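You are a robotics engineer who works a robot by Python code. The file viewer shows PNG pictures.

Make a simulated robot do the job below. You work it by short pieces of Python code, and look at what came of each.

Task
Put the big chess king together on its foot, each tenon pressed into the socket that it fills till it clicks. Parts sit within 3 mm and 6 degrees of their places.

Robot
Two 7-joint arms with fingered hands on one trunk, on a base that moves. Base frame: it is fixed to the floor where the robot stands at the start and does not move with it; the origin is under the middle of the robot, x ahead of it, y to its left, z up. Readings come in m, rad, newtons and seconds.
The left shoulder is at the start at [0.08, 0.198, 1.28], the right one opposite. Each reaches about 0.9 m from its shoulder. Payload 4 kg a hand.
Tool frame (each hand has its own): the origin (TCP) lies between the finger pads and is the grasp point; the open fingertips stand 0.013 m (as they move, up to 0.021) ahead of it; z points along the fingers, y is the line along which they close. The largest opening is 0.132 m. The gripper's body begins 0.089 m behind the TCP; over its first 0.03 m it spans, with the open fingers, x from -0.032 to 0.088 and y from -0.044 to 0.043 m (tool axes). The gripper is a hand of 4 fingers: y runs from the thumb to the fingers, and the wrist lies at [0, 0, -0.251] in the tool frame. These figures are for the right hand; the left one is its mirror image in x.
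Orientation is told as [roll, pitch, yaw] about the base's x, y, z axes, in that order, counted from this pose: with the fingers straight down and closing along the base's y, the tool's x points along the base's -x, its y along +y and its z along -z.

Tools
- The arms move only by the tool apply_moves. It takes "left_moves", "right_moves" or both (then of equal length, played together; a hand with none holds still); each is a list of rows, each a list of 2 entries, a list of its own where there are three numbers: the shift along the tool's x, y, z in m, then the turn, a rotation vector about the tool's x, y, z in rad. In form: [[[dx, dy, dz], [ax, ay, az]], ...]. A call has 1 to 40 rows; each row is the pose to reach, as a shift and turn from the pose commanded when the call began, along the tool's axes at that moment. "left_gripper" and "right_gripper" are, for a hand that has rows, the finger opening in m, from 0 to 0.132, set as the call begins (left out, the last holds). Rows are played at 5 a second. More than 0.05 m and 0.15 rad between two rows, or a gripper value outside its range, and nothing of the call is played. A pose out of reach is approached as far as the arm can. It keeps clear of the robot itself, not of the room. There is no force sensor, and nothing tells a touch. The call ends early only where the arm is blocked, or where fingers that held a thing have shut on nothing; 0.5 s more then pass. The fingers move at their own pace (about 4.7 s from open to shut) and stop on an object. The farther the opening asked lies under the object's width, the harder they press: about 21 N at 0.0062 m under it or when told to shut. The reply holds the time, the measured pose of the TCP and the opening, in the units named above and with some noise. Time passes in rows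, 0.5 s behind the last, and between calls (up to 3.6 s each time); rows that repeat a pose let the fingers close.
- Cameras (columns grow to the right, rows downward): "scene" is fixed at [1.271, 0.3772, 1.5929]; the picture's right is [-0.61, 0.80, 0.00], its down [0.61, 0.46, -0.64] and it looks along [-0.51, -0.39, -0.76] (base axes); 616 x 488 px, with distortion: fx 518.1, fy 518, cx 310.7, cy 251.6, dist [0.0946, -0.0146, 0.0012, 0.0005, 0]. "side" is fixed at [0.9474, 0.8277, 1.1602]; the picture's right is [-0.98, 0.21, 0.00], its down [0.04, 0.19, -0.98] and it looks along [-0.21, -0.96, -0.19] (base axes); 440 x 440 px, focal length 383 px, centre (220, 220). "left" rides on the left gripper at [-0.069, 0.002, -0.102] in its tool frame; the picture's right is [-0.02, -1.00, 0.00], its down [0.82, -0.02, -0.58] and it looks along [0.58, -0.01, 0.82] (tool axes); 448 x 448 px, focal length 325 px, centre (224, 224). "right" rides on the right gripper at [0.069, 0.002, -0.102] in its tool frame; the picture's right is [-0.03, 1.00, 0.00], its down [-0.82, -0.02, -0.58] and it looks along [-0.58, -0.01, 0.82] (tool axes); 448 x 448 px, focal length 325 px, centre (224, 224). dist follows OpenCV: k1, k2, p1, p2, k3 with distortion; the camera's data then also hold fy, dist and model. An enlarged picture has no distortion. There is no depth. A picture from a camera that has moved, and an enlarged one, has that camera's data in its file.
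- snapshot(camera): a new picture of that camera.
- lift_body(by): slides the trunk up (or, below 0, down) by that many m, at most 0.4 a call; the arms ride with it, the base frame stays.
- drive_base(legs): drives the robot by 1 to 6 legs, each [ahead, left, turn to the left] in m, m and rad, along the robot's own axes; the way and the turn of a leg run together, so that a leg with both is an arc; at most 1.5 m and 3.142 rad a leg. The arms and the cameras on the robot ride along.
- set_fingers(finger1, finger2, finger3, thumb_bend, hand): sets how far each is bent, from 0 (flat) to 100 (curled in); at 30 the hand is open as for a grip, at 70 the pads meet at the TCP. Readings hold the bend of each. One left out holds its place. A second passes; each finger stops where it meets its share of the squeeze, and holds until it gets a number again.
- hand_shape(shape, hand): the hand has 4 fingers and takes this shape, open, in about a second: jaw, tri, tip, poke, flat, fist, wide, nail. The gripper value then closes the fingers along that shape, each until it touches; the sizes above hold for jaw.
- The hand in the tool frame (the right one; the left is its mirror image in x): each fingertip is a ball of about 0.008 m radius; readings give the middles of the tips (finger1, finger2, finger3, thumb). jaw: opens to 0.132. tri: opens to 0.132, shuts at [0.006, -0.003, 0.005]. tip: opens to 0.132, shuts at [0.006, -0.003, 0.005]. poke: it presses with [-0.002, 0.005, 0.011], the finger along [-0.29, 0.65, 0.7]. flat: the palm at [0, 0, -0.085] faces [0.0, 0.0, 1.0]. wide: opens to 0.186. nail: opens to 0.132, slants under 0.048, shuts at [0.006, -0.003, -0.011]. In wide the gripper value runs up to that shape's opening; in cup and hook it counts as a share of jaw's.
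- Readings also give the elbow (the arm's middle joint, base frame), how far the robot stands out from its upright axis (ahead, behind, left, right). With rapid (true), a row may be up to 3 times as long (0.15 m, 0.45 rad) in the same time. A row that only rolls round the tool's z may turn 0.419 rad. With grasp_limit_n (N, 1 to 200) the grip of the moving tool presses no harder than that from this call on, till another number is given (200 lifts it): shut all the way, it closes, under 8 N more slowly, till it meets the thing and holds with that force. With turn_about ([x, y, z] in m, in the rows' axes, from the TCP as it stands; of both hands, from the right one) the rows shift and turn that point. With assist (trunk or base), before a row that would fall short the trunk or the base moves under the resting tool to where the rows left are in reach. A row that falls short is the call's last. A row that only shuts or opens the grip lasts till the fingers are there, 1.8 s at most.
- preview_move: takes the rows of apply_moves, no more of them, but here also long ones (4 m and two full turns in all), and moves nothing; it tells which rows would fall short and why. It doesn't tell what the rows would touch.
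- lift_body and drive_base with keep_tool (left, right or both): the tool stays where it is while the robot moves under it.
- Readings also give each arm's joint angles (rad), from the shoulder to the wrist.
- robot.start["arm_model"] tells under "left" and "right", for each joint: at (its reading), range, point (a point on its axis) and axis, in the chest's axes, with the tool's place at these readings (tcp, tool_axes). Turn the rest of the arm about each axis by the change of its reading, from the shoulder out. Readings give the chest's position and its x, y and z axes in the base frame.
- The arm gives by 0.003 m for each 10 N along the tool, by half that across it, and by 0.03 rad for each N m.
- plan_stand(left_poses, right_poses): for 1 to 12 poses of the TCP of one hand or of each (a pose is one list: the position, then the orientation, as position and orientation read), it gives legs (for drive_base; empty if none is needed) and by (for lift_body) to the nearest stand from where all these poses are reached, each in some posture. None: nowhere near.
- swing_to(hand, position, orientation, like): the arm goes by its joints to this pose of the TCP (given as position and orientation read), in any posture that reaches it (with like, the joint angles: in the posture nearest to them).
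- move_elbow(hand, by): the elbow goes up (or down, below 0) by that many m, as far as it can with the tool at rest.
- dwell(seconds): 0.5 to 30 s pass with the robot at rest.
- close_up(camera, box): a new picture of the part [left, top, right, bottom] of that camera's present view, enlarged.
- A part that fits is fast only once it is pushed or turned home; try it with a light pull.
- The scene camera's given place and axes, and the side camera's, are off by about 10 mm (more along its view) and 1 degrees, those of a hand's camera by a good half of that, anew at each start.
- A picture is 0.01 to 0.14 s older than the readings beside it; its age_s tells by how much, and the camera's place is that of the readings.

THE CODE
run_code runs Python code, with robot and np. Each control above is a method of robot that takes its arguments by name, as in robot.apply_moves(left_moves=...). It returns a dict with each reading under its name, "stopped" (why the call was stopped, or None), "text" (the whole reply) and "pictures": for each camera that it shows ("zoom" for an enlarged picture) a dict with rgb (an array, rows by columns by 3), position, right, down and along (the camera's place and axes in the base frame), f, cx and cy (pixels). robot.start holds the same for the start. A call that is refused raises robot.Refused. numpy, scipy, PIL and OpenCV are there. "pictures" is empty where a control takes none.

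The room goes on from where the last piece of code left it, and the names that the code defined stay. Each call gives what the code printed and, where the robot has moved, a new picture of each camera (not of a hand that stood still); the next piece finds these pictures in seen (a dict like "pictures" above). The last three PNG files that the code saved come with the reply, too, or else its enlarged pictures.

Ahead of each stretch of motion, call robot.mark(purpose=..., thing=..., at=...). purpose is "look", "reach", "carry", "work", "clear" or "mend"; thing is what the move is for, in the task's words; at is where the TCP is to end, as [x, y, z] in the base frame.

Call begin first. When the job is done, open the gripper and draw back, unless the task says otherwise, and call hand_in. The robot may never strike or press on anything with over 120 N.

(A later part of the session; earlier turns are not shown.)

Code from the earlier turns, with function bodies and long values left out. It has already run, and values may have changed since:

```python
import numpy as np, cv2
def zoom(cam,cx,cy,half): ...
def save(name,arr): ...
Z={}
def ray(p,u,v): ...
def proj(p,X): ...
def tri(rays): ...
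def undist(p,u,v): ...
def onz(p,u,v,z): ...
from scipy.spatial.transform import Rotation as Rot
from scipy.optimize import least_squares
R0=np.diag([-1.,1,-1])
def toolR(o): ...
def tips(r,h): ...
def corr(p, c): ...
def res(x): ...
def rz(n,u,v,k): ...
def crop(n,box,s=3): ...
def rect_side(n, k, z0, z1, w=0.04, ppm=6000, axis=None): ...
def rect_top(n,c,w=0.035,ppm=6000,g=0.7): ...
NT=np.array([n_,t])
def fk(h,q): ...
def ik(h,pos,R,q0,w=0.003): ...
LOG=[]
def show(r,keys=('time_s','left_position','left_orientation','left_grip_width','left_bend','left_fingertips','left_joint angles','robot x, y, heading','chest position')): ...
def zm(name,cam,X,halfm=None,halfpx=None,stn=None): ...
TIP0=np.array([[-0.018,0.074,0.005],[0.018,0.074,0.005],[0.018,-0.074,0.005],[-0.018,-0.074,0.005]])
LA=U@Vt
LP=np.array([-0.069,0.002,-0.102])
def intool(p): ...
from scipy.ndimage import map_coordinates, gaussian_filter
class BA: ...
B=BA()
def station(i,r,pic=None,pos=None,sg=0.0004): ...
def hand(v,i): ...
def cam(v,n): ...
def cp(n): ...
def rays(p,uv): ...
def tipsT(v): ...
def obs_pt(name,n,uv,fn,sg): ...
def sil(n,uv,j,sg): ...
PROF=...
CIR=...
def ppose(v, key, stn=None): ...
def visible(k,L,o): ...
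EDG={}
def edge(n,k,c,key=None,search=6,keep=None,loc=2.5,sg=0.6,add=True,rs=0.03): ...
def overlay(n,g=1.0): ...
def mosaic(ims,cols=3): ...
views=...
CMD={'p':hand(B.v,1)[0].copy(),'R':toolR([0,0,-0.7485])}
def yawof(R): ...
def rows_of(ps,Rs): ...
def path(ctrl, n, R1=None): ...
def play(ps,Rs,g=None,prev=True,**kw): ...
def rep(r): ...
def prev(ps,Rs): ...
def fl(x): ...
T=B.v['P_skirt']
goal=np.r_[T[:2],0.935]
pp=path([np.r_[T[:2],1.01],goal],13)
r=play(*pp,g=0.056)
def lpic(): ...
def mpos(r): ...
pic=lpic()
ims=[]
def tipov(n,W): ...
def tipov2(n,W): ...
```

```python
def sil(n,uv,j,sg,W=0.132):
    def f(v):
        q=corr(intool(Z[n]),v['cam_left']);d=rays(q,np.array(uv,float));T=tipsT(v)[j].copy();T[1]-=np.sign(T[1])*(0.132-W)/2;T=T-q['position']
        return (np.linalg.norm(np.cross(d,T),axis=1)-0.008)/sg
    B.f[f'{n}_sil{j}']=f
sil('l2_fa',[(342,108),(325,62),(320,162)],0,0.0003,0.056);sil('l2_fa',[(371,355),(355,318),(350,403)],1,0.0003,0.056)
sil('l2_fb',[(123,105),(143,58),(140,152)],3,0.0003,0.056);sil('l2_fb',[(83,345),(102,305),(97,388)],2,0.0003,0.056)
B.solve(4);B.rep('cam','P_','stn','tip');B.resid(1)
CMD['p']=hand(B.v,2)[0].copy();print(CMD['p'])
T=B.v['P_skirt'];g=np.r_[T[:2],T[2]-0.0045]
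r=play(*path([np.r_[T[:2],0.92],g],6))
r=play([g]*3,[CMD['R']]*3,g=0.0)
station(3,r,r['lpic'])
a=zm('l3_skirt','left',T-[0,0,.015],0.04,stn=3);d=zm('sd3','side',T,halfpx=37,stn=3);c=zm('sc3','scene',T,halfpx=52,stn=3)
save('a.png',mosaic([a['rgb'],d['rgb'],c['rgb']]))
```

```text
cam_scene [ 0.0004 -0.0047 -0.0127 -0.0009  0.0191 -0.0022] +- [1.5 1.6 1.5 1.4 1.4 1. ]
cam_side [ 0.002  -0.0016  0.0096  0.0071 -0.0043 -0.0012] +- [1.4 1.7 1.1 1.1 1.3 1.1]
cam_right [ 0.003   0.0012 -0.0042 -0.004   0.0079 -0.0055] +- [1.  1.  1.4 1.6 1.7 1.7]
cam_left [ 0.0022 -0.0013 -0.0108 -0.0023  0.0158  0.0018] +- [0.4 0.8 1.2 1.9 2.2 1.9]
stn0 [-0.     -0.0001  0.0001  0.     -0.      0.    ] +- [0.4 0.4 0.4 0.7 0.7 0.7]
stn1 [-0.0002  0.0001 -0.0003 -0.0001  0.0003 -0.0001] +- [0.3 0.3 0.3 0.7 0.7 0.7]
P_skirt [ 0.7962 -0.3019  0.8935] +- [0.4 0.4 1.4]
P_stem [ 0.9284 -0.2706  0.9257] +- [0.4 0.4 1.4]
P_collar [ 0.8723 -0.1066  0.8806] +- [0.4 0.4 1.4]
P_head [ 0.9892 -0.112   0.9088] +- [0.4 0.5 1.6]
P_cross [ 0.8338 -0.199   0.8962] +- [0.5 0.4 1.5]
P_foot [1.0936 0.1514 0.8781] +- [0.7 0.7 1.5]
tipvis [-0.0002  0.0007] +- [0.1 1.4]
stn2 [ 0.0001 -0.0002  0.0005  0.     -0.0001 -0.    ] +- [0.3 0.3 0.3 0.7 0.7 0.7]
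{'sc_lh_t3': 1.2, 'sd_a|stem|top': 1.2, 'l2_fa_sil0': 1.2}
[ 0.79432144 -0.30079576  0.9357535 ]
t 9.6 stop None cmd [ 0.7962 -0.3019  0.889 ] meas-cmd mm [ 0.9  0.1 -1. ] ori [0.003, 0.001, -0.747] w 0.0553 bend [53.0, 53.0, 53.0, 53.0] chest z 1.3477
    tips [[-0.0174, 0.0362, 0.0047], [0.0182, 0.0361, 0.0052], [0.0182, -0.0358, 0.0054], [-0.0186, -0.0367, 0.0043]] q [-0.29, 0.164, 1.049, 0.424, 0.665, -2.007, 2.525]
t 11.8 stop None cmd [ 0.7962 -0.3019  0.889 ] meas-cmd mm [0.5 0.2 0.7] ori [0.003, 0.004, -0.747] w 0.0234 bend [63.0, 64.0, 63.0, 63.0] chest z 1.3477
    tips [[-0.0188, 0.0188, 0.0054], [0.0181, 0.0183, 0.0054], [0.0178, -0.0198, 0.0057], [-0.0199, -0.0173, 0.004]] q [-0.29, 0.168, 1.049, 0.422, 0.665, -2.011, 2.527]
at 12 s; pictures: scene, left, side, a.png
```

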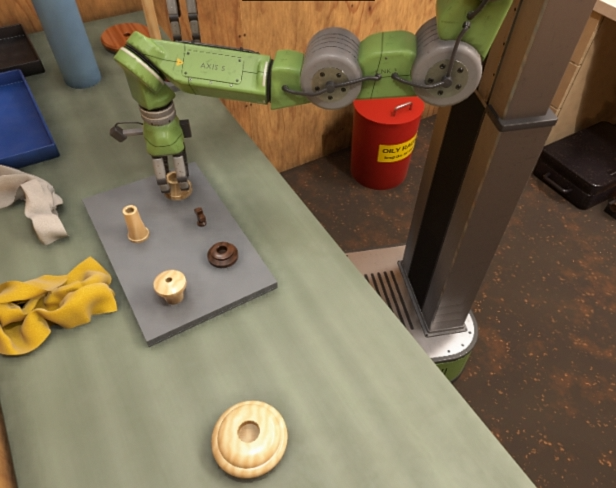

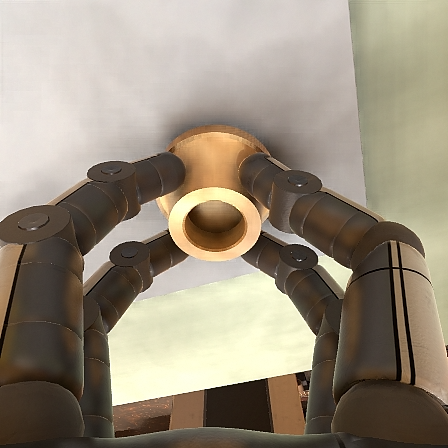

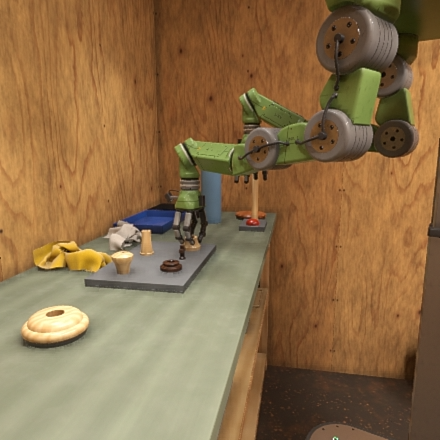

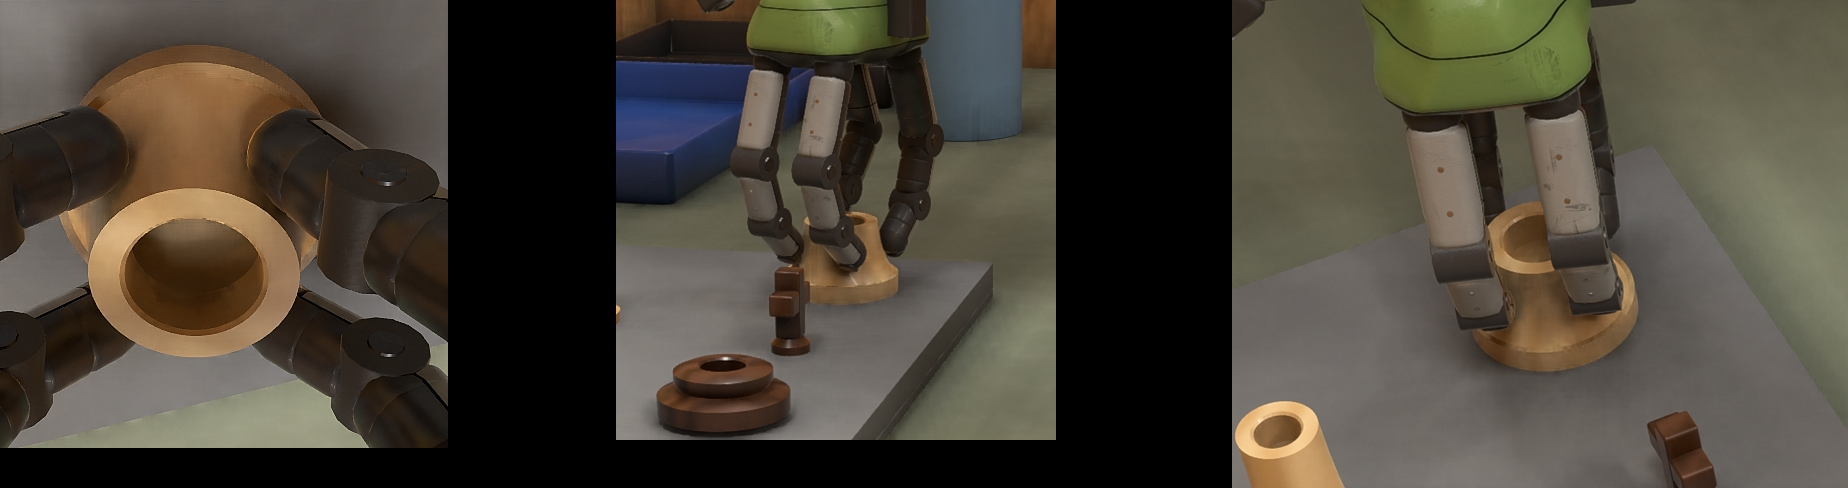

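```python
from math import comb
def bez(c,n=300):
    c=np.array(c,float);m=len(c)-1;u=np.linspace(0,1,n)
    return sum(comb(m,i)*(u**i*(1-u)**(m-i))[:,None]*c[i] for i in range(m+1))
def flow(X,R1=None,v0=0.005,v1=0.004,vmax=0.045,acc=0.007,turn=(0.03,0.02),slow0=0.0):
    # rows along the dense line X: steps grow from v0 and shrink to v1; the turn is made in free air
    X=np.array(X);L=np.r_[0,np.cumsum(np.linalg.norm(np.diff(X,axis=0),axis=1))];tot=L[-1]
    w=np.zeros(3) if R1 is None else Rot.from_matrix(R1@CMD['R'].T).as_rotvec();ns=int(np.ceil(slow0/0.008))
    for n in range(2,60):
        i=np.arange(n);up=np.where(i<ns,np.minimum(v0+acc*i,0.008),(0.008+acc if ns else v0)+acc*(i-ns));st=np.minimum(np.minimum(up,v1+acc*(n-1-i)),vmax)
        if st.sum()<tot: continue
        s=np.cumsum(st)*tot/st.sum();f=np.clip((s-turn[0])/(tot-turn[0]-turn[1]),0,1)
        if np.diff(np.r_[0,f]).max()*np.linalg.norm(w)<0.14: break
    ps=np.stack([np.interp(s,L,X[:,j]) for j in range(3)],1)
    return list(ps),[Rot.from_rotvec(w*x).as_matrix()@CMD['R'] for x in f]
def arc(goal,up,h0,h1,down=0.0):
    a=CMD['p'];b=a+[0,0,up];g=np.array(goal);e=g+[0,0,down]
    return np.vstack([a,bez([b,np.r_[b[:2],h0],np.r_[e[:2],h1],e]),g])
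F=B.v['P_foot'];goal=np.r_[F[:2],0.94]
pp=flow(arc(goal,0.035,1.015,1.0,0.003),toolR([0,0,-0.1]),slow0=0.02);print(np.round(pp[0],3));prev(*pp)
robot.mark(purpose='carry',thing='the skirt, to the socket in the foot',at=fl(np.r_[F[:2],0.9095]))
r=play(*pp)
station(4,r,r['lpic'])
a=zm('l4','left',goal-[0,0,.02],0.06,stn=4);d=zm('sd4','side',goal-[0,0,.045],halfpx=42,stn=4);c=zm('sc4','scene',goal-[0,0,.04],halfpx=65,stn=4)
save('a.png',mosaic([a['rgb'],d['rgb'],c['rgb']]))
```

```text
[[ 0.796 -0.302  0.894]
 [ 0.796 -0.302  0.901]
 [ 0.796 -0.302  0.909]
 [ 0.796 -0.302  0.923]
 [ 0.8   -0.296  0.941]
 [ 0.812 -0.277  0.956]
 [ 0.83  -0.251  0.968]
 [ 0.851 -0.218  0.976]
 [ 0.874 -0.183  0.982]
 [ 0.897 -0.148  0.986]
 [ 0.92  -0.113  0.988]
 [ 0.943 -0.078  0.989]
 [ 0.966 -0.043  0.989]
 [ 0.989 -0.008  0.987]
 [ 1.012  0.027  0.984]
 [ 1.035  0.062  0.98 ]
 [ 1.055  0.092  0.975]
 [ 1.071  0.116  0.968]
 [ 1.083  0.135  0.961]
 [ 1.091  0.147  0.952]
 [ 1.094  0.151  0.944]
 [ 1.094  0.151  0.94 ]]
preview: every row is in reach
left fingertips at the last pose, as now bent (base frame): [[1.114, 0.167, 0.936], [1.078, 0.17, 0.936], [1.074, 0.133, 0.936], [1.112, 0.131, 0.937]]
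t 13.8 stop stopped in row 9 (left hand): the held thing left the tool; the commanded pose is now the measured one cmd [1.0936 0.1514 0.94  ] meas-cmd mm [-237.8 -365.3   36.5] ori [-0.001, -0.001, -0.596] w 0.002 bend [71.0, 70.0, 70.0, 68.0] chest z 1.3463
    tips [[-0.0176, 0.0072, 0.0048], [0.0175, 0.0072, 0.0042], [0.0181, -0.008, 0.0057], [-0.0188, -0.0095, 0.0049]] q [-0.084, -0.049, 1.449, 0.431, 0.846, -2.307, 2.651]
time_s: 13.8
left_position: [0.8556, -0.2133, 0.9771]
left_orientation: [-0.001, -0.001, -0.596]
left_grip_width: 0.002
left_shape: jaw
left_bend: [71.0, 70.0, 70.0, 68.0]
left_fingertips: [[-0.0176, 0.0072, 0.0048], [0.0175, 0.0072, 0.0042], [0.0181, -0.008, 0.0057], [-0.0188, -0.0095, 0.0049]]
left_joint angles: [-0.084, -0.049, 1.449, 0.431, 0.846, -2.307, 2.651]
left_elbow: [0.6483, 0.014, 1.1887]
right_position: [0.56, -0.4657, 1.0571]
right_orientation: [0.0, 0.001, -0.75]
right_grip_width: 0.1317
right_shape: jaw
right_bend: [30.0, 30.0, 30.0, 30.0]
right_fingertips: [[0.0181, 0.0731, 0.0049], [-0.018, 0.0749, 0.0049], [-0.0174, -0.0738, 0.0051], [0.0184, -0.0731, 0.0051]]
right_joint angles: [0.07, -0.211, 1.662, 0.607, 1.861, 2.847, 0.22]
right_elbow: [0.3629, -0.2532, 1.198]
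left joints allow a turn about the tool's z of: [6.109, -0.349]
trunk travel left (down, up): [-0.756, 0.084]
robot x, y, heading: [0.3466, 0.0421, -0.749]
stands out: [0.643, 0.275, 0.275, 0.309]
chest position: [0.3482, 0.0428, 1.3463]
chest axes: [[0.7327, -0.6806, -0.0019], [0.6806, 0.7327, -0.0007], [0.0018, -0.0008, 1.0]]
stopped in row 9 (left hand): the held thing left the tool; the commanded pose is now the measured one
Traceback (most recent call last):
  File "code18", line 23, in <module>
    r=play(*pp)
  File "code15", line 25, in play
    if r['stopped']: print(r['text']);raise RuntimeError('stopped')
                                      ^^^^^^^^^^^^^^^^^^^^^^^^^^^^^
RuntimeError: stopped
at 15 s; pictures: scene, left, side
```

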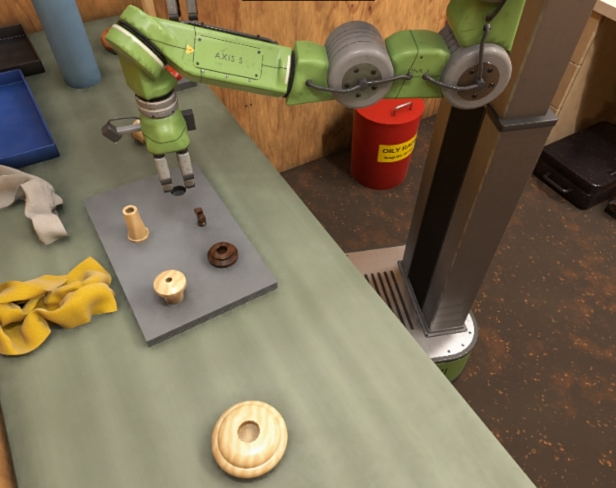

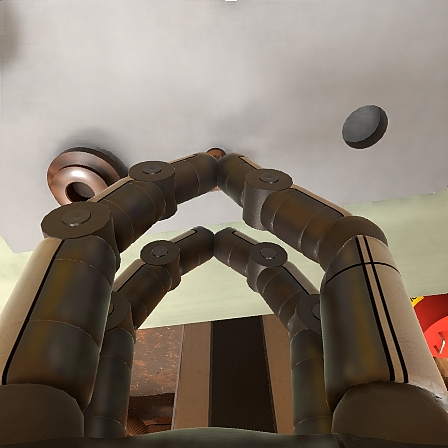

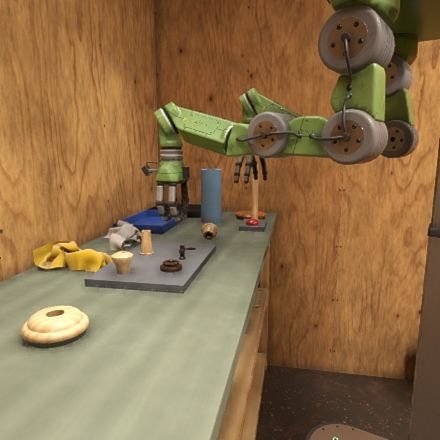

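```python
r=LOG[-1];pic=lpic();r['lpic']=pic
print(r['left_position'],pic['position']-toolR(r['left_orientation'])@LP)
station(4,r,pic)
CMD['p']=hand(B.v,4)[0].copy();CMD['R']=hand(B.v,4)[1].copy()
a=zoom('side',209,231,37);a['cam']='side';Z['sd4']=a
b=zoom('scene',145,135,52);b['cam']='scene';Z['sc4']=b
c=robot.snapshot(camera='right')['pictures']['right'];c['cam']='right';Z['r4']=c
d=zoom('left',365,127,40);d['cam']='left';d['stn']=4;Z['l4_hole']=d
save('a.png',mosaic([a['rgb'],b['rgb'],c['rgb'],d['rgb']],2))
```

```text
[0.8556, -0.2133, 0.9771] [ 0.85590097 -0.21416464  0.9759331 ]
at 16 s; pictures: a.png
```

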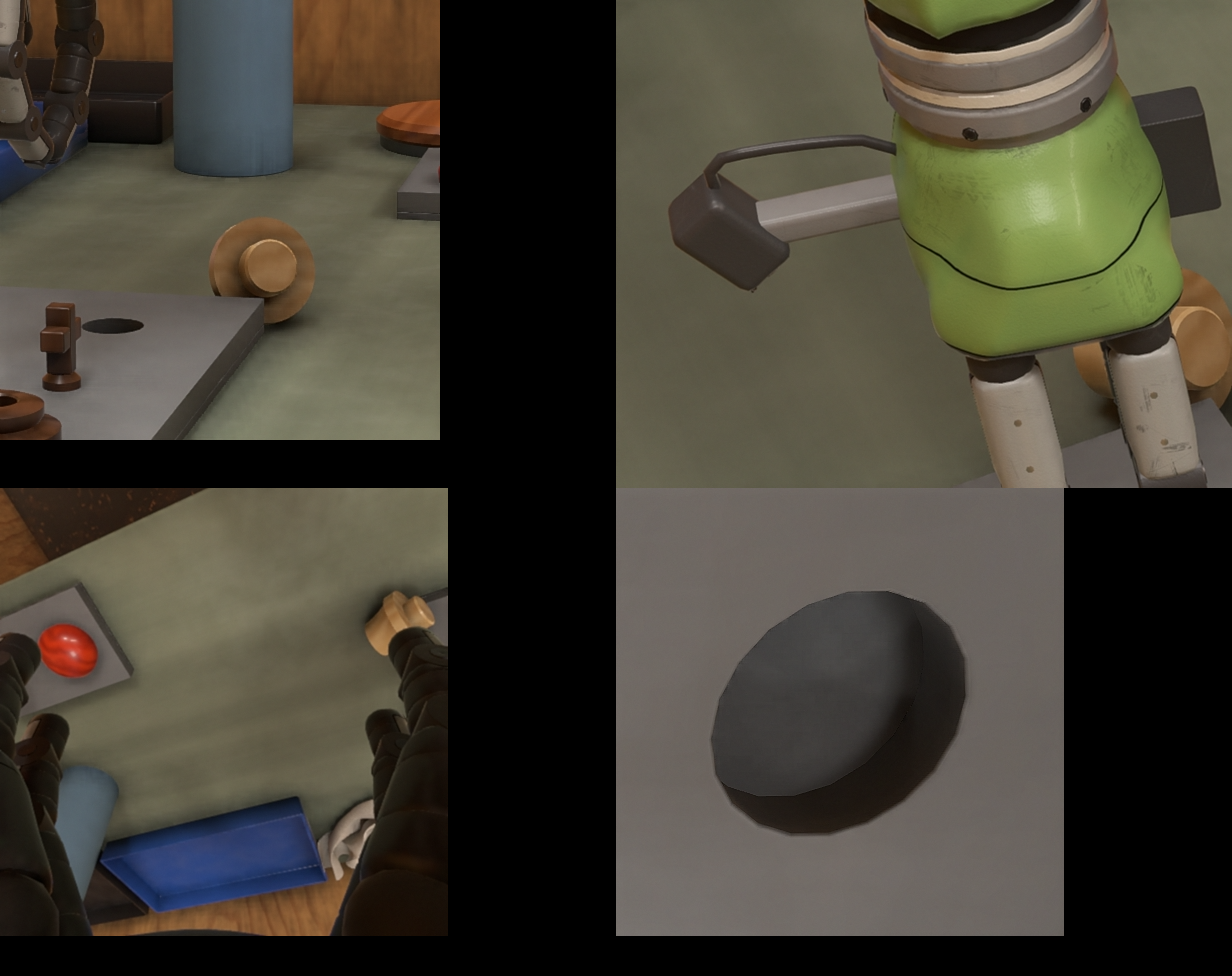

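```python
a=zoom('side',209,231,37);a['cam']='side';Z['sd4']=a
b=zoom('scene',190,150,52);b['cam']='scene';Z['sc4']=b
c=zoom('right',402,135,45);c['cam']='right';Z['r4']=c
X,e=tri([ray(cp('sd4'),270,265),ray(corr(Z['r4'],B.v['cam_right']),312,105)]);print(X,e,NT@X[:2])
e2=zoom('scene',180,245,80)
save('a.png',mosaic([crop('sd4',[180,190,340,350],4),crop('sc4',[200,130,420,350],3),crop('r4',[0,30,420,400],1.6),e2['rgb']],2))
edge('l3_skirt','skirt','top',search=12,add=False);pts=EDG[('l3_skirt','skirt','top','P_skirt')]
p=cp('l3_skirt');d=rays(p,pts);Xs=p['position']+d*((B.v['P_skirt'][2]-p['position'][2])/d[:,2])[:,None]
s=least_squares(lambda x:np.linalg.norm(Xs[:,:2]-x[:2],axis=1)-x[2],[*B.v['P_skirt'][:2],0.0186]);print('gripped top circle',s.x,B.v['P_skirt'])
```

```text
[ 0.69973108 -0.34839063  0.8709521 ] [np.float64(0.005576137305164797), np.float64(0.005576137305164831)] [ 0.78016189 -0.04844637]
gripped top circle [ 0.79575097 -0.30136415  0.01853191] [ 0.79619153 -0.30192728  0.89353692]
at 16 s; pictures: a.png
```

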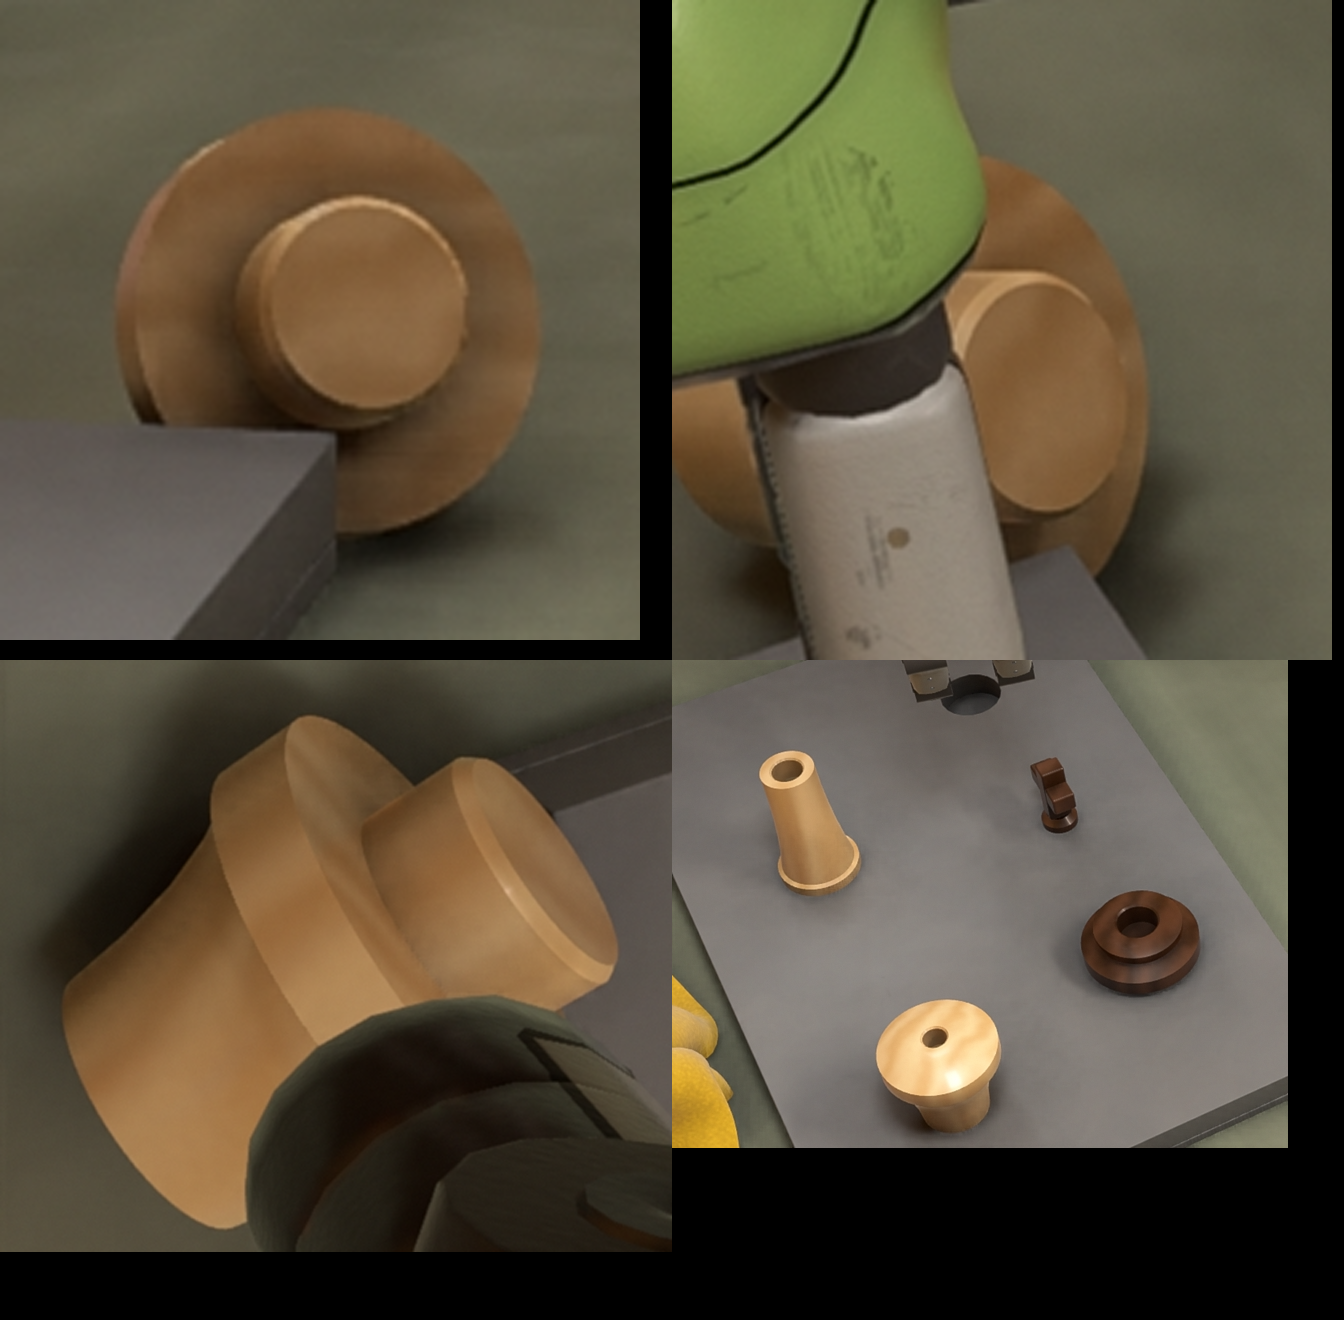

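```python
def frame(u):
    u=np.array(u,float);u/=np.linalg.norm(u);y=np.cross(u,[0,0,-1.]);y/=np.linalg.norm(y);return np.array([np.cross(y,u),y,u]).T
def udir(az,el): return np.array([np.cos(az)*np.cos(el),np.sin(az)*np.cos(el),np.sin(el)])
HB={}
def ppose(v,key,stn=None):
    if key.startswith('H_'):
        t,R=hand(v,stn);h=v[key];return t+R@h[:3],R@HB.get(key,R0)@Rot.from_rotvec([h[3],h[4],0]).as_matrix()
    if key.startswith('L_'):
        h=v[key];return h[:3],frame(udir(h[3],h[4]))
    if key.startswith('W_'):
        h=v[key];return h[:3],Rot.from_rotvec([h[3],h[4],0]).as_matrix()
    return v[key],np.eye(3)
def circ_obs(n,k,c,key,pts,sg=1.0):
    pts=np.array(pts,float);stn=Z[n].get('stn');EDG[(n,k,c,key)]=pts
    def f(v):
        p=cam(v,n);T,R=ppose(v,key,stn);r_,dz=v[f'c_{k}_{c}'];an=np.linspace(0,2*np.pi,721)
        u=proj(p,T+np.c_[r_*np.cos(an),r_*np.sin(an),dz+0*an]@R.T);i=np.linalg.norm(pts[:,None]-(u[None,:-1]+u[None,1:])/2,axis=2).argmin(1)
        tn=u[i+1]-u[i];tn/=np.linalg.norm(tn,axis=1)[:,None];e=pts-u[i];return (e[:,0]*tn[:,1]-e[:,1]*tn[:,0])/sg
    B.f[f'{n}|{k}|{c}']=f
X,e=tri([ray(cp('sd4'),271.5,266.5),ray(cp('r4'),341.9,156.3),ray(cp('sc4'),324.3,262)]);print(X,e)
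B.add('c_skirt_end',[0.0133,-0.05],0.003);B.add('L_skirt',np.r_[X+0.05*udir(-1.35,-0.37),-1.35,-0.37],[.05,.05,.05,.5,.5])
for n,uv in [('sd4',(271.5,266.5)),('r4',(341.9,156.3)),('sc4',(324.3,262))]:
    obs_pt(n+'_end',n,uv,lambda v:ppose(v,'L_skirt')[0]+ppose(v,'L_skirt')[1][:,2]*v['c_skirt_end'][1],1.5)
circ_obs('sd4','skirt','bot','L_skirt',np.array([(135,320),(335,107),(541,325),(360,535),(190,170),(480,170),(490,465)])/4+[180,190])
circ_obs('sc4','skirt','bot','L_skirt',(np.array([(1000,157),(1080,220),(1148,400),(1130,520)])-[672,0])/3+[200,130])
rr=lambda a:(np.array(a)-[0,660])/1.6+[0,30]
circ_obs('r4','skirt','bot','L_skirt',rr([(310,715),(286,760),(320,880),(395,995),(380,752)]),2)
circ_obs('r4','skirt','fl','L_skirt',rr([(211,805),(240,915),(310,1035)]),2)
circ_obs('r4','skirt','top','L_skirt',rr([(63,1010),(100,1120),(170,1205),(225,1228)]),2)
B.add('rh4',[0,0,0],0.0006)
def cam(v,n):
    p=Z[n]
    if p['cam']=='left':
        t,R=hand(v,p['stn']);p=dict(p);p['position']=t+R@LP;p['right'],p['down'],p['along']=(R@LA).T
    if p.get('roff'): p=dict(p);p['position']=p['position']+v[p['roff']]
    return corr(p,v['cam_'+p['cam']])
Z['r4']['roff']='rh4'
B.add('K_nr',[0.71,-0.34,0.858],0.05)
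for n,uv in [('sd4',np.array([336,434])/4+[180,190]),('sc4',np.array([1070-672,545])/3+[200,130])]: obs_pt(n+'_corner',n,uv,lambda v:v['K_nr'],1)
B.solve(8);B.rep('L_','c_skirt','K_','rh4');B.resid(1)
T,R=ppose(B.v,'L_skirt');u=R[:,2];FC=T-0.0315*u
print('flange centre',FC,NT@FC[:2],'u',u,NT@u[:2],'corner',NT@B.v['K_nr'][:2],'table z',T[2]-0.0186*np.cos(B.v['L_skirt'][4]))
for s_ in [1,-1]: print('ball',NT@(FC+s_*0.037*R[:,1])[:2],NT@(FC+s_*0.05*R[:,1])[:2])
save('a.png',mosaic([overlay(n) for n in ['sd4','sc4','r4']]))
```

```text
[ 0.70408493 -0.34786144  0.87329463] [np.float64(0.00013255271112883778), np.float64(0.00036949762975460175), np.float64(0.00028955635858714463)]
c_skirt_top [ 0.0185 -0.    ] +- [0. 0.]
c_skirt_fl [ 0.029 -0.027] +- [0.1 0.1]
c_skirt_bot [ 0.029  -0.0359] +- [0.1 0.1]
c_skirt_end [ 0.0133 -0.0482] +- [3.  0.3]
L_skirt [ 0.7106 -0.3923  0.8555 -1.4187 -0.3791] +- [ 0.5  0.6  1.5 10.   6.2]
rh4 [-0.0001  0.0001 -0.0002] +- [0.5 0.5 0.6]
K_nr [ 0.7097 -0.3411  0.8575] +- [0.6 0.9 1.6]
{'sc_lh_t3': 1.1, 'sc1_h_t0': 1.0, 'sd_a|stem|top': 1.2, 'l2_fa_sil0': 1.3}
flange centre [ 0.70613329 -0.36335886  0.86716473] [ 0.79188696 -0.05974057] u [ 0.14079789 -0.91826989 -0.37007616] [ 0.48722848 -0.7909817 ] corner [ 0.78653842 -0.03782456] table z 0.8382279025343558
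ball [ 0.82338995 -0.04033538] [ 0.83445857 -0.03351734]
ball [ 0.76038397 -0.07914577] [ 0.74931535 -0.08596381]
at 16 s; pictures: a.png
```

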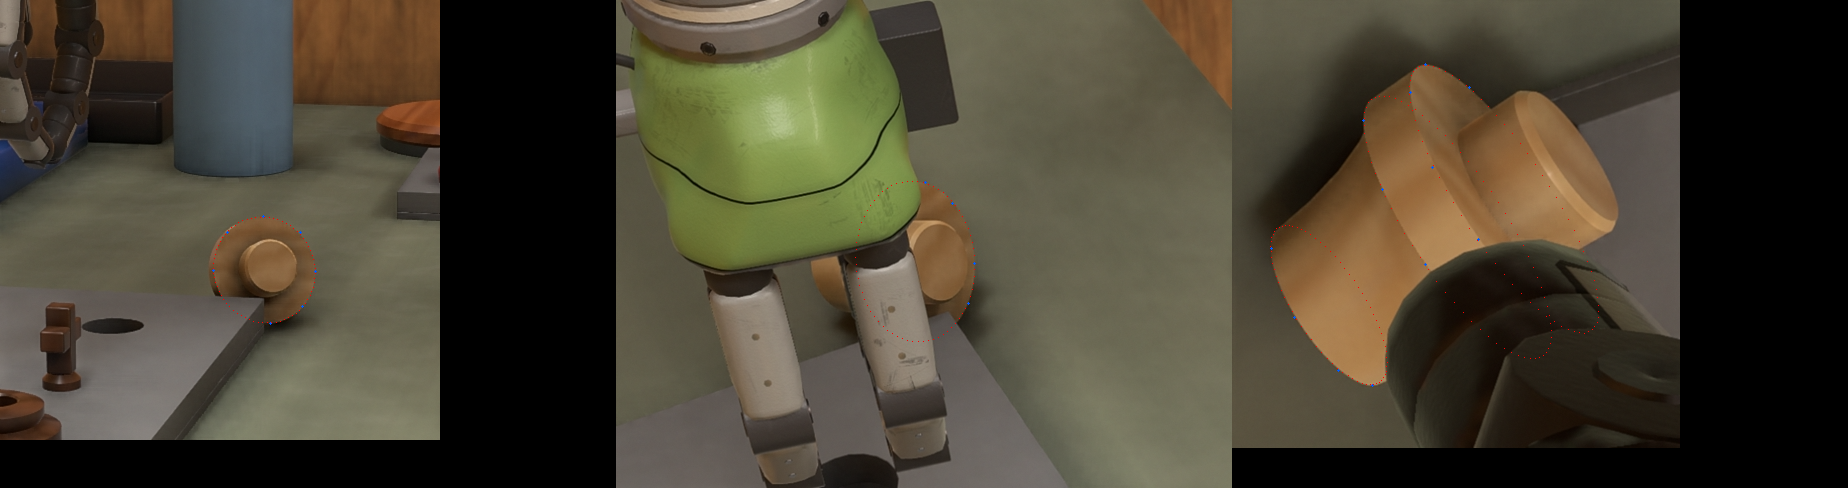

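```python
CH_p=np.array([0.3478,0.0414,1.3472]);CH_R=Rot.from_euler('z',-0.749).as_matrix()
def ikw(p,R,q0=None,dz=0):
    q0=np.array(LOG[-1]['left_joint angles']) if q0 is None else q0
    q,e=ik('left',CH_R.T@(p-CH_p-[0,0,dz]),CH_R.T@R,q0);pts=fk('left',q)[2]@CH_R.T+CH_p+[0,0,dz]
    return q.round(2),round(e,4),pts[[2,3,5]].round(3).tolist()
def pick_pose(alpha,ax=-0.045,off=-0.0015):
    T,Rp=ppose(B.v,'L_skirt');u=Rp[:,2];w=np.array([0,0,1.])-u*u[2];w/=np.linalg.norm(w)
    R=toolR([0,alpha,B.v['L_skirt'][3]]);A=T+ax*u+off*w
    return A-R@np.array([0.018,0,0.005]),R
for al in [0.15,0.25,0.3,0.379]:
    p,R=pick_pose(al);print(al,p.round(4),ikw(p,R));prev([p-0.03*R[:,2],p],[R,R])
SH=CH_p[:2]+CH_R[:2,:2]@[0.077,0.1975]
for nt in [(0.85,0.46),(0.92,0.43),(0.9,0.7)]:
    xy=NT.T@nt;az=np.arctan2(*(xy-SH)[::-1])
    print(nt,xy.round(3),round(az,2),ikw(np.r_[xy,0.868],toolR([0,-1.03,az])),ikw(np.r_[xy,0.876],toolR([0,-0.1,az])))
print(ikw(np.r_[B.v['P_foot'][:2],0.9],toolR([0,-0.75,0])))
```

```text
0.15 [ 0.707  -0.3687  0.873 ] (array([-0.51,  0.6 ,  0.59,  0.3 ,  0.65, -2.01,  2.08]), np.float64(0.0002), [[0.568, 0.043, 1.209], [0.62, -0.119, 1.181], [0.713, -0.406, 1.122]])
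preview: every row is in reach
left fingertips at the last pose, as now bent (base frame): [[0.713, -0.385, 0.865], [0.709, -0.35, 0.871], [0.697, -0.352, 0.871], [0.701, -0.388, 0.865]]
0.25 [ 0.707  -0.3689  0.8712] (array([-0.52,  0.87,  0.27,  0.27,  0.64, -2.03,  2.1 ]), np.float64(0.0004), [[0.577, 0.011, 1.239], [0.628, -0.148, 1.2], [0.716, -0.43, 1.115]])
preview: every row is in reach
left fingertips at the last pose, as now bent (base frame): [[0.713, -0.385, 0.862], [0.709, -0.35, 0.871], [0.697, -0.352, 0.871], [0.7, -0.388, 0.862]]
0.3 [ 0.707  -0.3689  0.8702] (array([-0.52,  1.09, -0.06,  0.3 ,  0.62, -2.  ,  2.09]), np.float64(0.0018), [[0.583, -0.009, 1.27], [0.632, -0.165, 1.216], [0.718, -0.44, 1.111]])
preview: every row is in reach
left fingertips at the last pose, as now bent (base frame): [[0.713, -0.384, 0.86], [0.709, -0.35, 0.871], [0.697, -0.352, 0.871], [0.7, -0.387, 0.86]]
0.379 [ 0.707  -0.3688  0.8688] (array([-0.52,  1.18, -0.19,  0.32,  0.63, -2.03,  2.11]), np.float64(0.0162), [[0.584, -0.015, 1.284], [0.631, -0.168, 1.222], [0.715, -0.442, 1.11]])
preview: left hand would fall short: row 1, 2 (row 1: the arm is stretched; short by 0.023 m and 0.087 rad; the last pose is in reach with the trunk moved by -0.1 m; with assist the robot looks for a place from which the rows are in reach)
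left fingertips at the last pose, as now bent (base frame): [[0.713, -0.383, 0.857], [0.709, -0.35, 0.871], [0.697, -0.352, 0.871], [0.7, -0.386, 0.857]]
(0.85, 0.46) [0.962 0.093] -0.1 (array([ 0.66, -0.9 ,  0.94,  1.38,  0.12, -0.46,  1.68]), np.float64(0.0002), [[0.408, 0.146, 1.242], [0.452, 0.141, 1.076], [0.748, 0.113, 0.998]]) (array([ 0.65, -0.39,  1.31,  0.78,  0.64, -1.96,  2.21]), np.float64(0.0001), [[0.476, 0.139, 1.192], [0.631, 0.124, 1.12], [0.937, 0.095, 1.126]])
(0.92, 0.43) [1.015 0.038] -0.2 (array([ 0.55, -0.7 ,  0.97,  1.19,  0.13, -0.5 ,  1.69]), np.float64(0.0002), [[0.432, 0.154, 1.219], [0.51, 0.139, 1.067], [0.804, 0.08, 0.998]]) (array([ 0.55, -0.07,  1.16,  0.58,  0.61, -1.9 ,  2.18]), np.float64(0.0), [[0.527, 0.136, 1.18], [0.689, 0.103, 1.134], [0.99, 0.043, 1.126]])
(0.9, 0.7) [1.102 0.294] 0.28 (array([ 1.03, -0.32,  0.91,  0.86,  0.13, -0.49,  1.69]), np.float64(0.0002), [[0.488, 0.119, 1.188], [0.607, 0.153, 1.069], [0.894, 0.235, 0.998]]) (array([ 1.03,  0.55,  0.64,  0.35,  0.52, -1.72,  2.1 ]), np.float64(0.0002), [[0.623, 0.157, 1.204], [0.785, 0.204, 1.174], [1.077, 0.287, 1.126]])
(array([ 0.8 , -0.38,  1.1 ,  0.94,  0.33, -1.08,  1.8 ]), np.float64(0.0001), [[0.477, 0.13, 1.191], [0.615, 0.137, 1.09], [0.922, 0.151, 1.084]])
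at 16 s; pictures: scene, side
```

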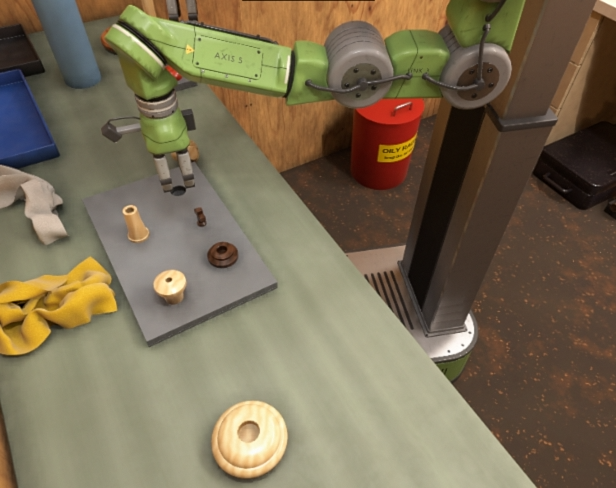

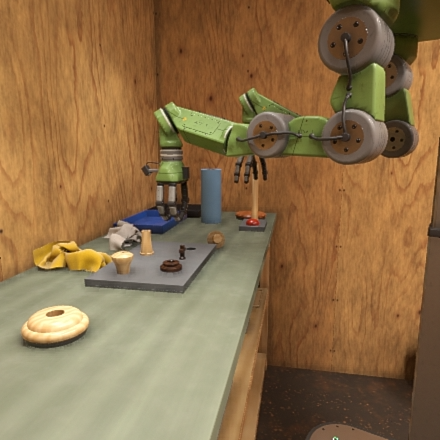

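```python
ims=[]
for i in range(3):
    s=robot.snapshot(camera='right');ims.append(s['pictures']['right']['rgb'])
    if i<2: r=robot.dwell(seconds=1.0);print(r['time_s'],r['left_position'])
save('a.png',mosaic(ims))
```

```text
16.6 [0.8557, -0.2138, 0.9773]
17.6 [0.8557, -0.2138, 0.9773]
at 18 s; pictures: scene, side, a.png
```

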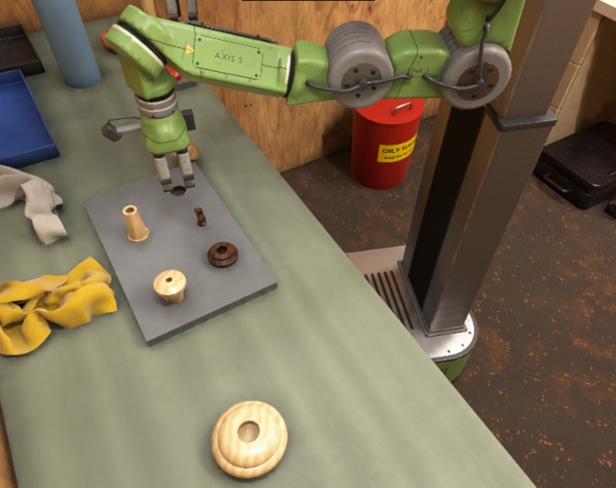

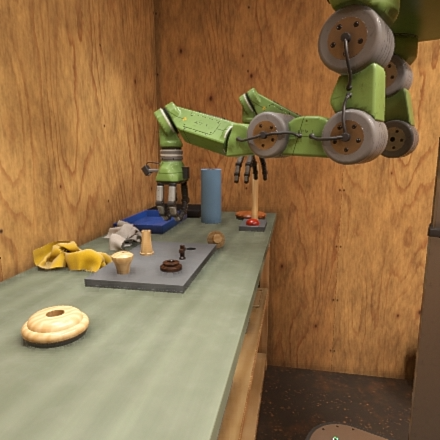

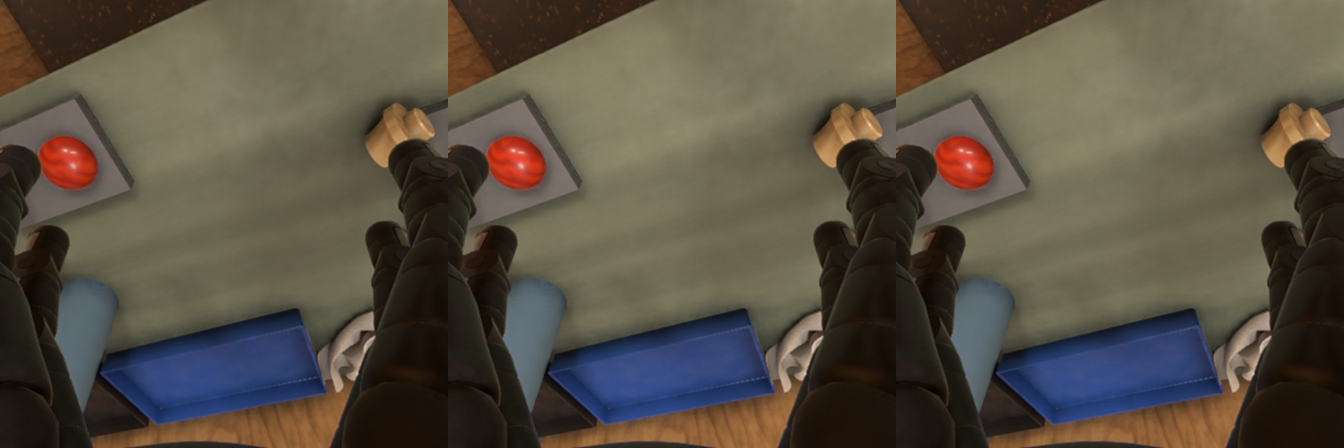

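```python
def play(ps,Rs,g=None,**kw):
    rows=rows_of(ps,Rs)
    if g is not None: kw['left_gripper']=g
    r=robot.apply_moves(left_moves=rows,**kw);LOG.append(r)
    CMD['p']=np.array(ps[-1]);CMD['R']=Rs[-1];rep(r)
    if r['stopped']:
        CMD['p']=mpos(r);CMD['R']=toolR(r['left_orientation']);print(r['text']);raise RuntimeError('stopped')
    return r
chk=zoom('right',402,135,45);print('diff to the measured picture',np.abs(chk['rgb'].astype(float)-Z['r4']['rgb']).mean())
assert np.abs(chk['rgb'].astype(float)-Z['r4']['rgb']).mean()<4
p,R=pick_pose(0.25);pre=p-0.04*R[:,2]
pp=flow(bez([CMD['p'],np.r_[pre[:2],0.98],pre]),R,vmax=0.03,turn=(0.0,0.03));print(len(pp[0]));prev(*pp)
robot.mark(purpose='mend',thing='the fallen skirt of the chess king',at=fl(p))
r=play(*pp,g=0.062)
station(5,r,r['lpic'])
a=zm('l5','left',FC,0.05,stn=5);d=zm('sd5','side',FC+[0,0,0.02],halfpx=37,stn=5);c=zm('sc5','scene',FC+[0,0,0.02],halfpx=52,stn=5)
e=zoom('right',388,125,60);e['cam']='right';e['roff']='rh4';e['stn']=5;Z['r5']=e
save('a.png',mosaic([a['rgb'],d['rgb'],c['rgb'],e['rgb']],2))
```

```text
diff to the measured picture 1.007890558567177
13
preview: every row is in reach
left fingertips at the last pose, as now bent (base frame): [[0.715, -0.394, 0.901], [0.71, -0.36, 0.91], [0.698, -0.362, 0.91], [0.702, -0.397, 0.9]]
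t 21.2 stop None cmd [ 0.7085 -0.3787  0.9099] meas-cmd mm [ 0.1 -0.5 -0.8] ori [0.0, 0.251, -1.419] w 0.0628 bend [51.0, 51.0, 51.0, 51.0] chest z 1.3434
    tips [[-0.0179, 0.0392, 0.0058], [0.0178, 0.039, 0.0049], [0.0178, -0.039, 0.0047], [-0.0183, -0.0397, 0.005]] q [-0.52, 0.864, 0.407, 0.209, 0.702, -2.138, 2.159]
at 21 s; pictures: scene, left, side, a.png
```

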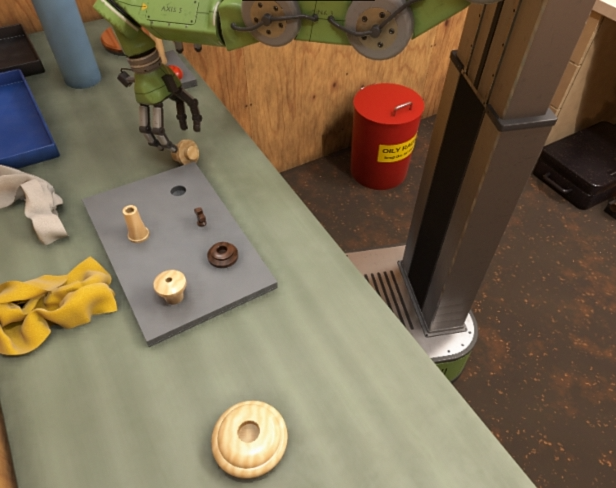

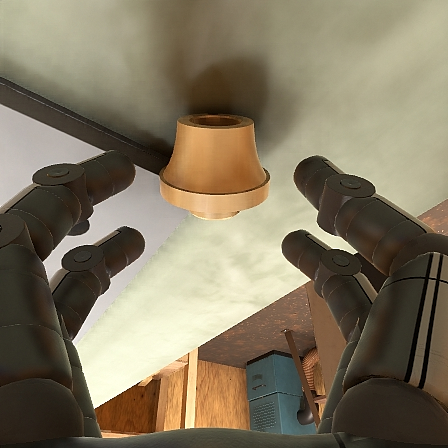

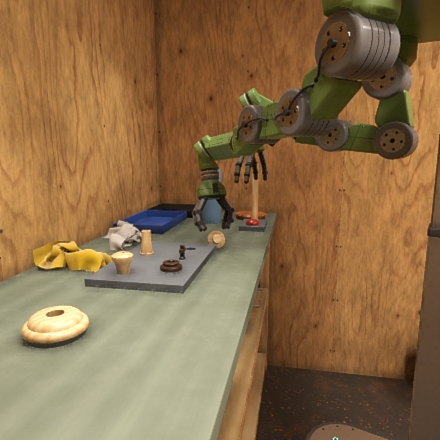

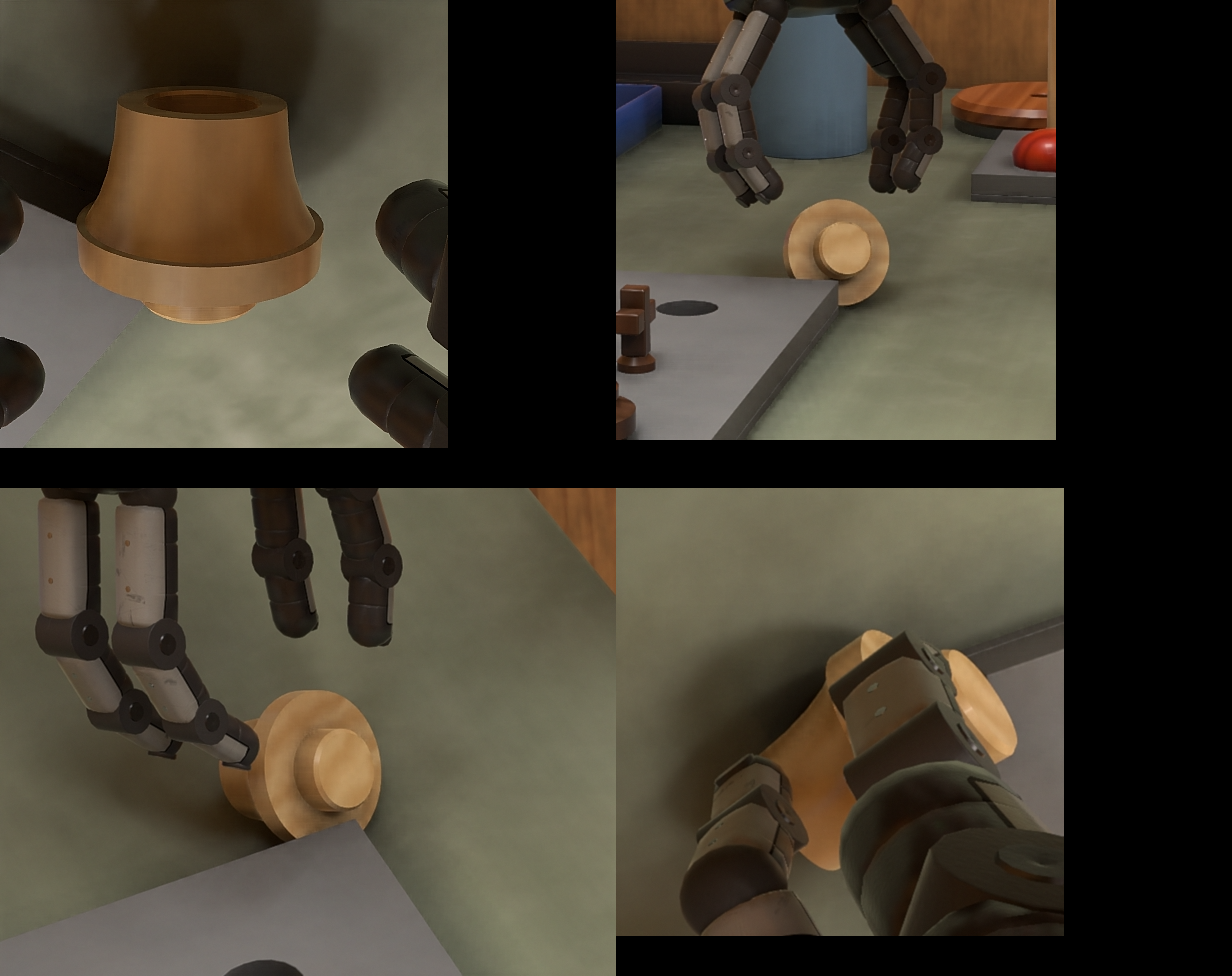

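```python
circ_obs('l5','skirt','top','L_skirt',[(117,101),(288,106),(200,119),(200,86)],1.5)
circ_obs('l5','skirt','fl','L_skirt',[(77,226),(324,228),(200,268),(120,258),(280,259)],1.5)
B.solve(3)
for n in ['l5']:
    for c in ['top','fl','bot']: edge(n,'skirt',c,'L_skirt',search=2,rs=0.0)
edge('sc5','skirt','bot','L_skirt',search=2,rs=0,keep=lambda u,v:v<335);edge('sd5','skirt','bot','L_skirt',search=2,rs=0,keep=lambda u,v:(v<275)|(u>228))
B.solve(4);B.rep('cam_left','L_','stn5','P_','tip');B.resid(1)
save('b.png',mosaic([overlay(n) for n in ['l5','sc5','sd5']]))
print('cmd',CMD['p'],'est',hand(B.v,5)[0])
CMD['p']=(CMD['p']+2*hand(B.v,5)[0])/3
p,R=pick_pose(0.25,ax=-0.0455,off=-0.0025);print(p)
r=play(*path([p-0.02*R[:,2],p],6,R))
station(6,r,r['lpic'])
a=zm('l6','left',FC,0.05,stn=6);d=zm('sd6','side',FC+[0,0,0.02],halfpx=37,stn=6);c=zm('sc6','scene',FC+[0,0,0.02],halfpx=52,stn=6)
for c_ in ['top','fl']: edge('l6','skirt',c_,'L_skirt',search=6,rs=0.01,keep=lambda u,v:(u>120)&(u<300))
B.solve(3);B.resid(1.3)
T,Rp=ppose(B.v,'L_skirt');t_,Rh=hand(B.v,6)
print('tips in part frame',((TIP0*[1,0.039/0.074,1]@Rh.T+t_-T)@Rp).round(4))
save('a.png',mosaic([overlay('l6'),d['rgb'],c['rgb']]))
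```

```text
cam_left [ 0.0022 -0.0011 -0.0115 -0.0029  0.0158  0.0017] +- [0.3 0.8 1.  1.8 2.1 1.9]
P_skirt [ 0.7961 -0.302   0.8941] +- [0.3 0.3 1.2]
P_stem [ 0.9284 -0.2706  0.9263] +- [0.3 0.4 1.2]
P_collar [ 0.8723 -0.1065  0.8811] +- [0.4 0.3 1.2]
P_head [ 0.9892 -0.1119  0.9093] +- [0.4 0.5 1.4]
P_cross [ 0.8337 -0.199   0.8968] +- [0.5 0.4 1.3]
P_foot [1.0936 0.1515 0.8785] +- [0.6 0.6 1.4]
tipvis [-0.0001  0.0002] +- [0.1 1.2]
L_skirt [ 0.7107 -0.392   0.8563 -1.4169 -0.3736] +- [0.3 0.4 1.2 3.3 3. ]
stn5 [ 0.0001 -0.0002 -0.      0.     -0.      0.    ] +- [0.3 0.3 0.3 0.7 0.7 0.7]
{'sc_lh_t3': 1.0, 'sd_a|stem|top': 1.2, 'l2_fa_sil0': 1.3, 'l2_fb_sil3': 1.0}
cmd [ 0.70847896 -0.37865705  0.90991504] est [ 0.70863802 -0.37933114  0.90909633]
[ 0.70688203 -0.36767157  0.87096767]
t 22.8 stop None cmd [ 0.7069 -0.3677  0.871 ] meas-cmd mm [-0.2  1.4  0.4] ori [0.0, 0.251, -1.419] w 0.0628 bend [51.0, 51.0, 51.0, 51.0] chest z 1.3434
    tips [[-0.0179, 0.0392, 0.0058], [0.0178, 0.039, 0.0049], [0.0178, -0.039, 0.0047], [-0.0183, -0.0397, 0.005]] q [-0.518, 0.799, 0.384, 0.244, 0.656, -2.061, 2.115]
{'l2_fa_sil0': 1.4}
tips in part frame [[-0.0018  0.0379 -0.0112]
 [ 0.0025  0.0379 -0.0469]
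 [ 0.0025 -0.0401 -0.047 ]
 [-0.0018 -0.0401 -0.0113]]
at 23 s; pictures: scene, left, side, b.png, a.png
```

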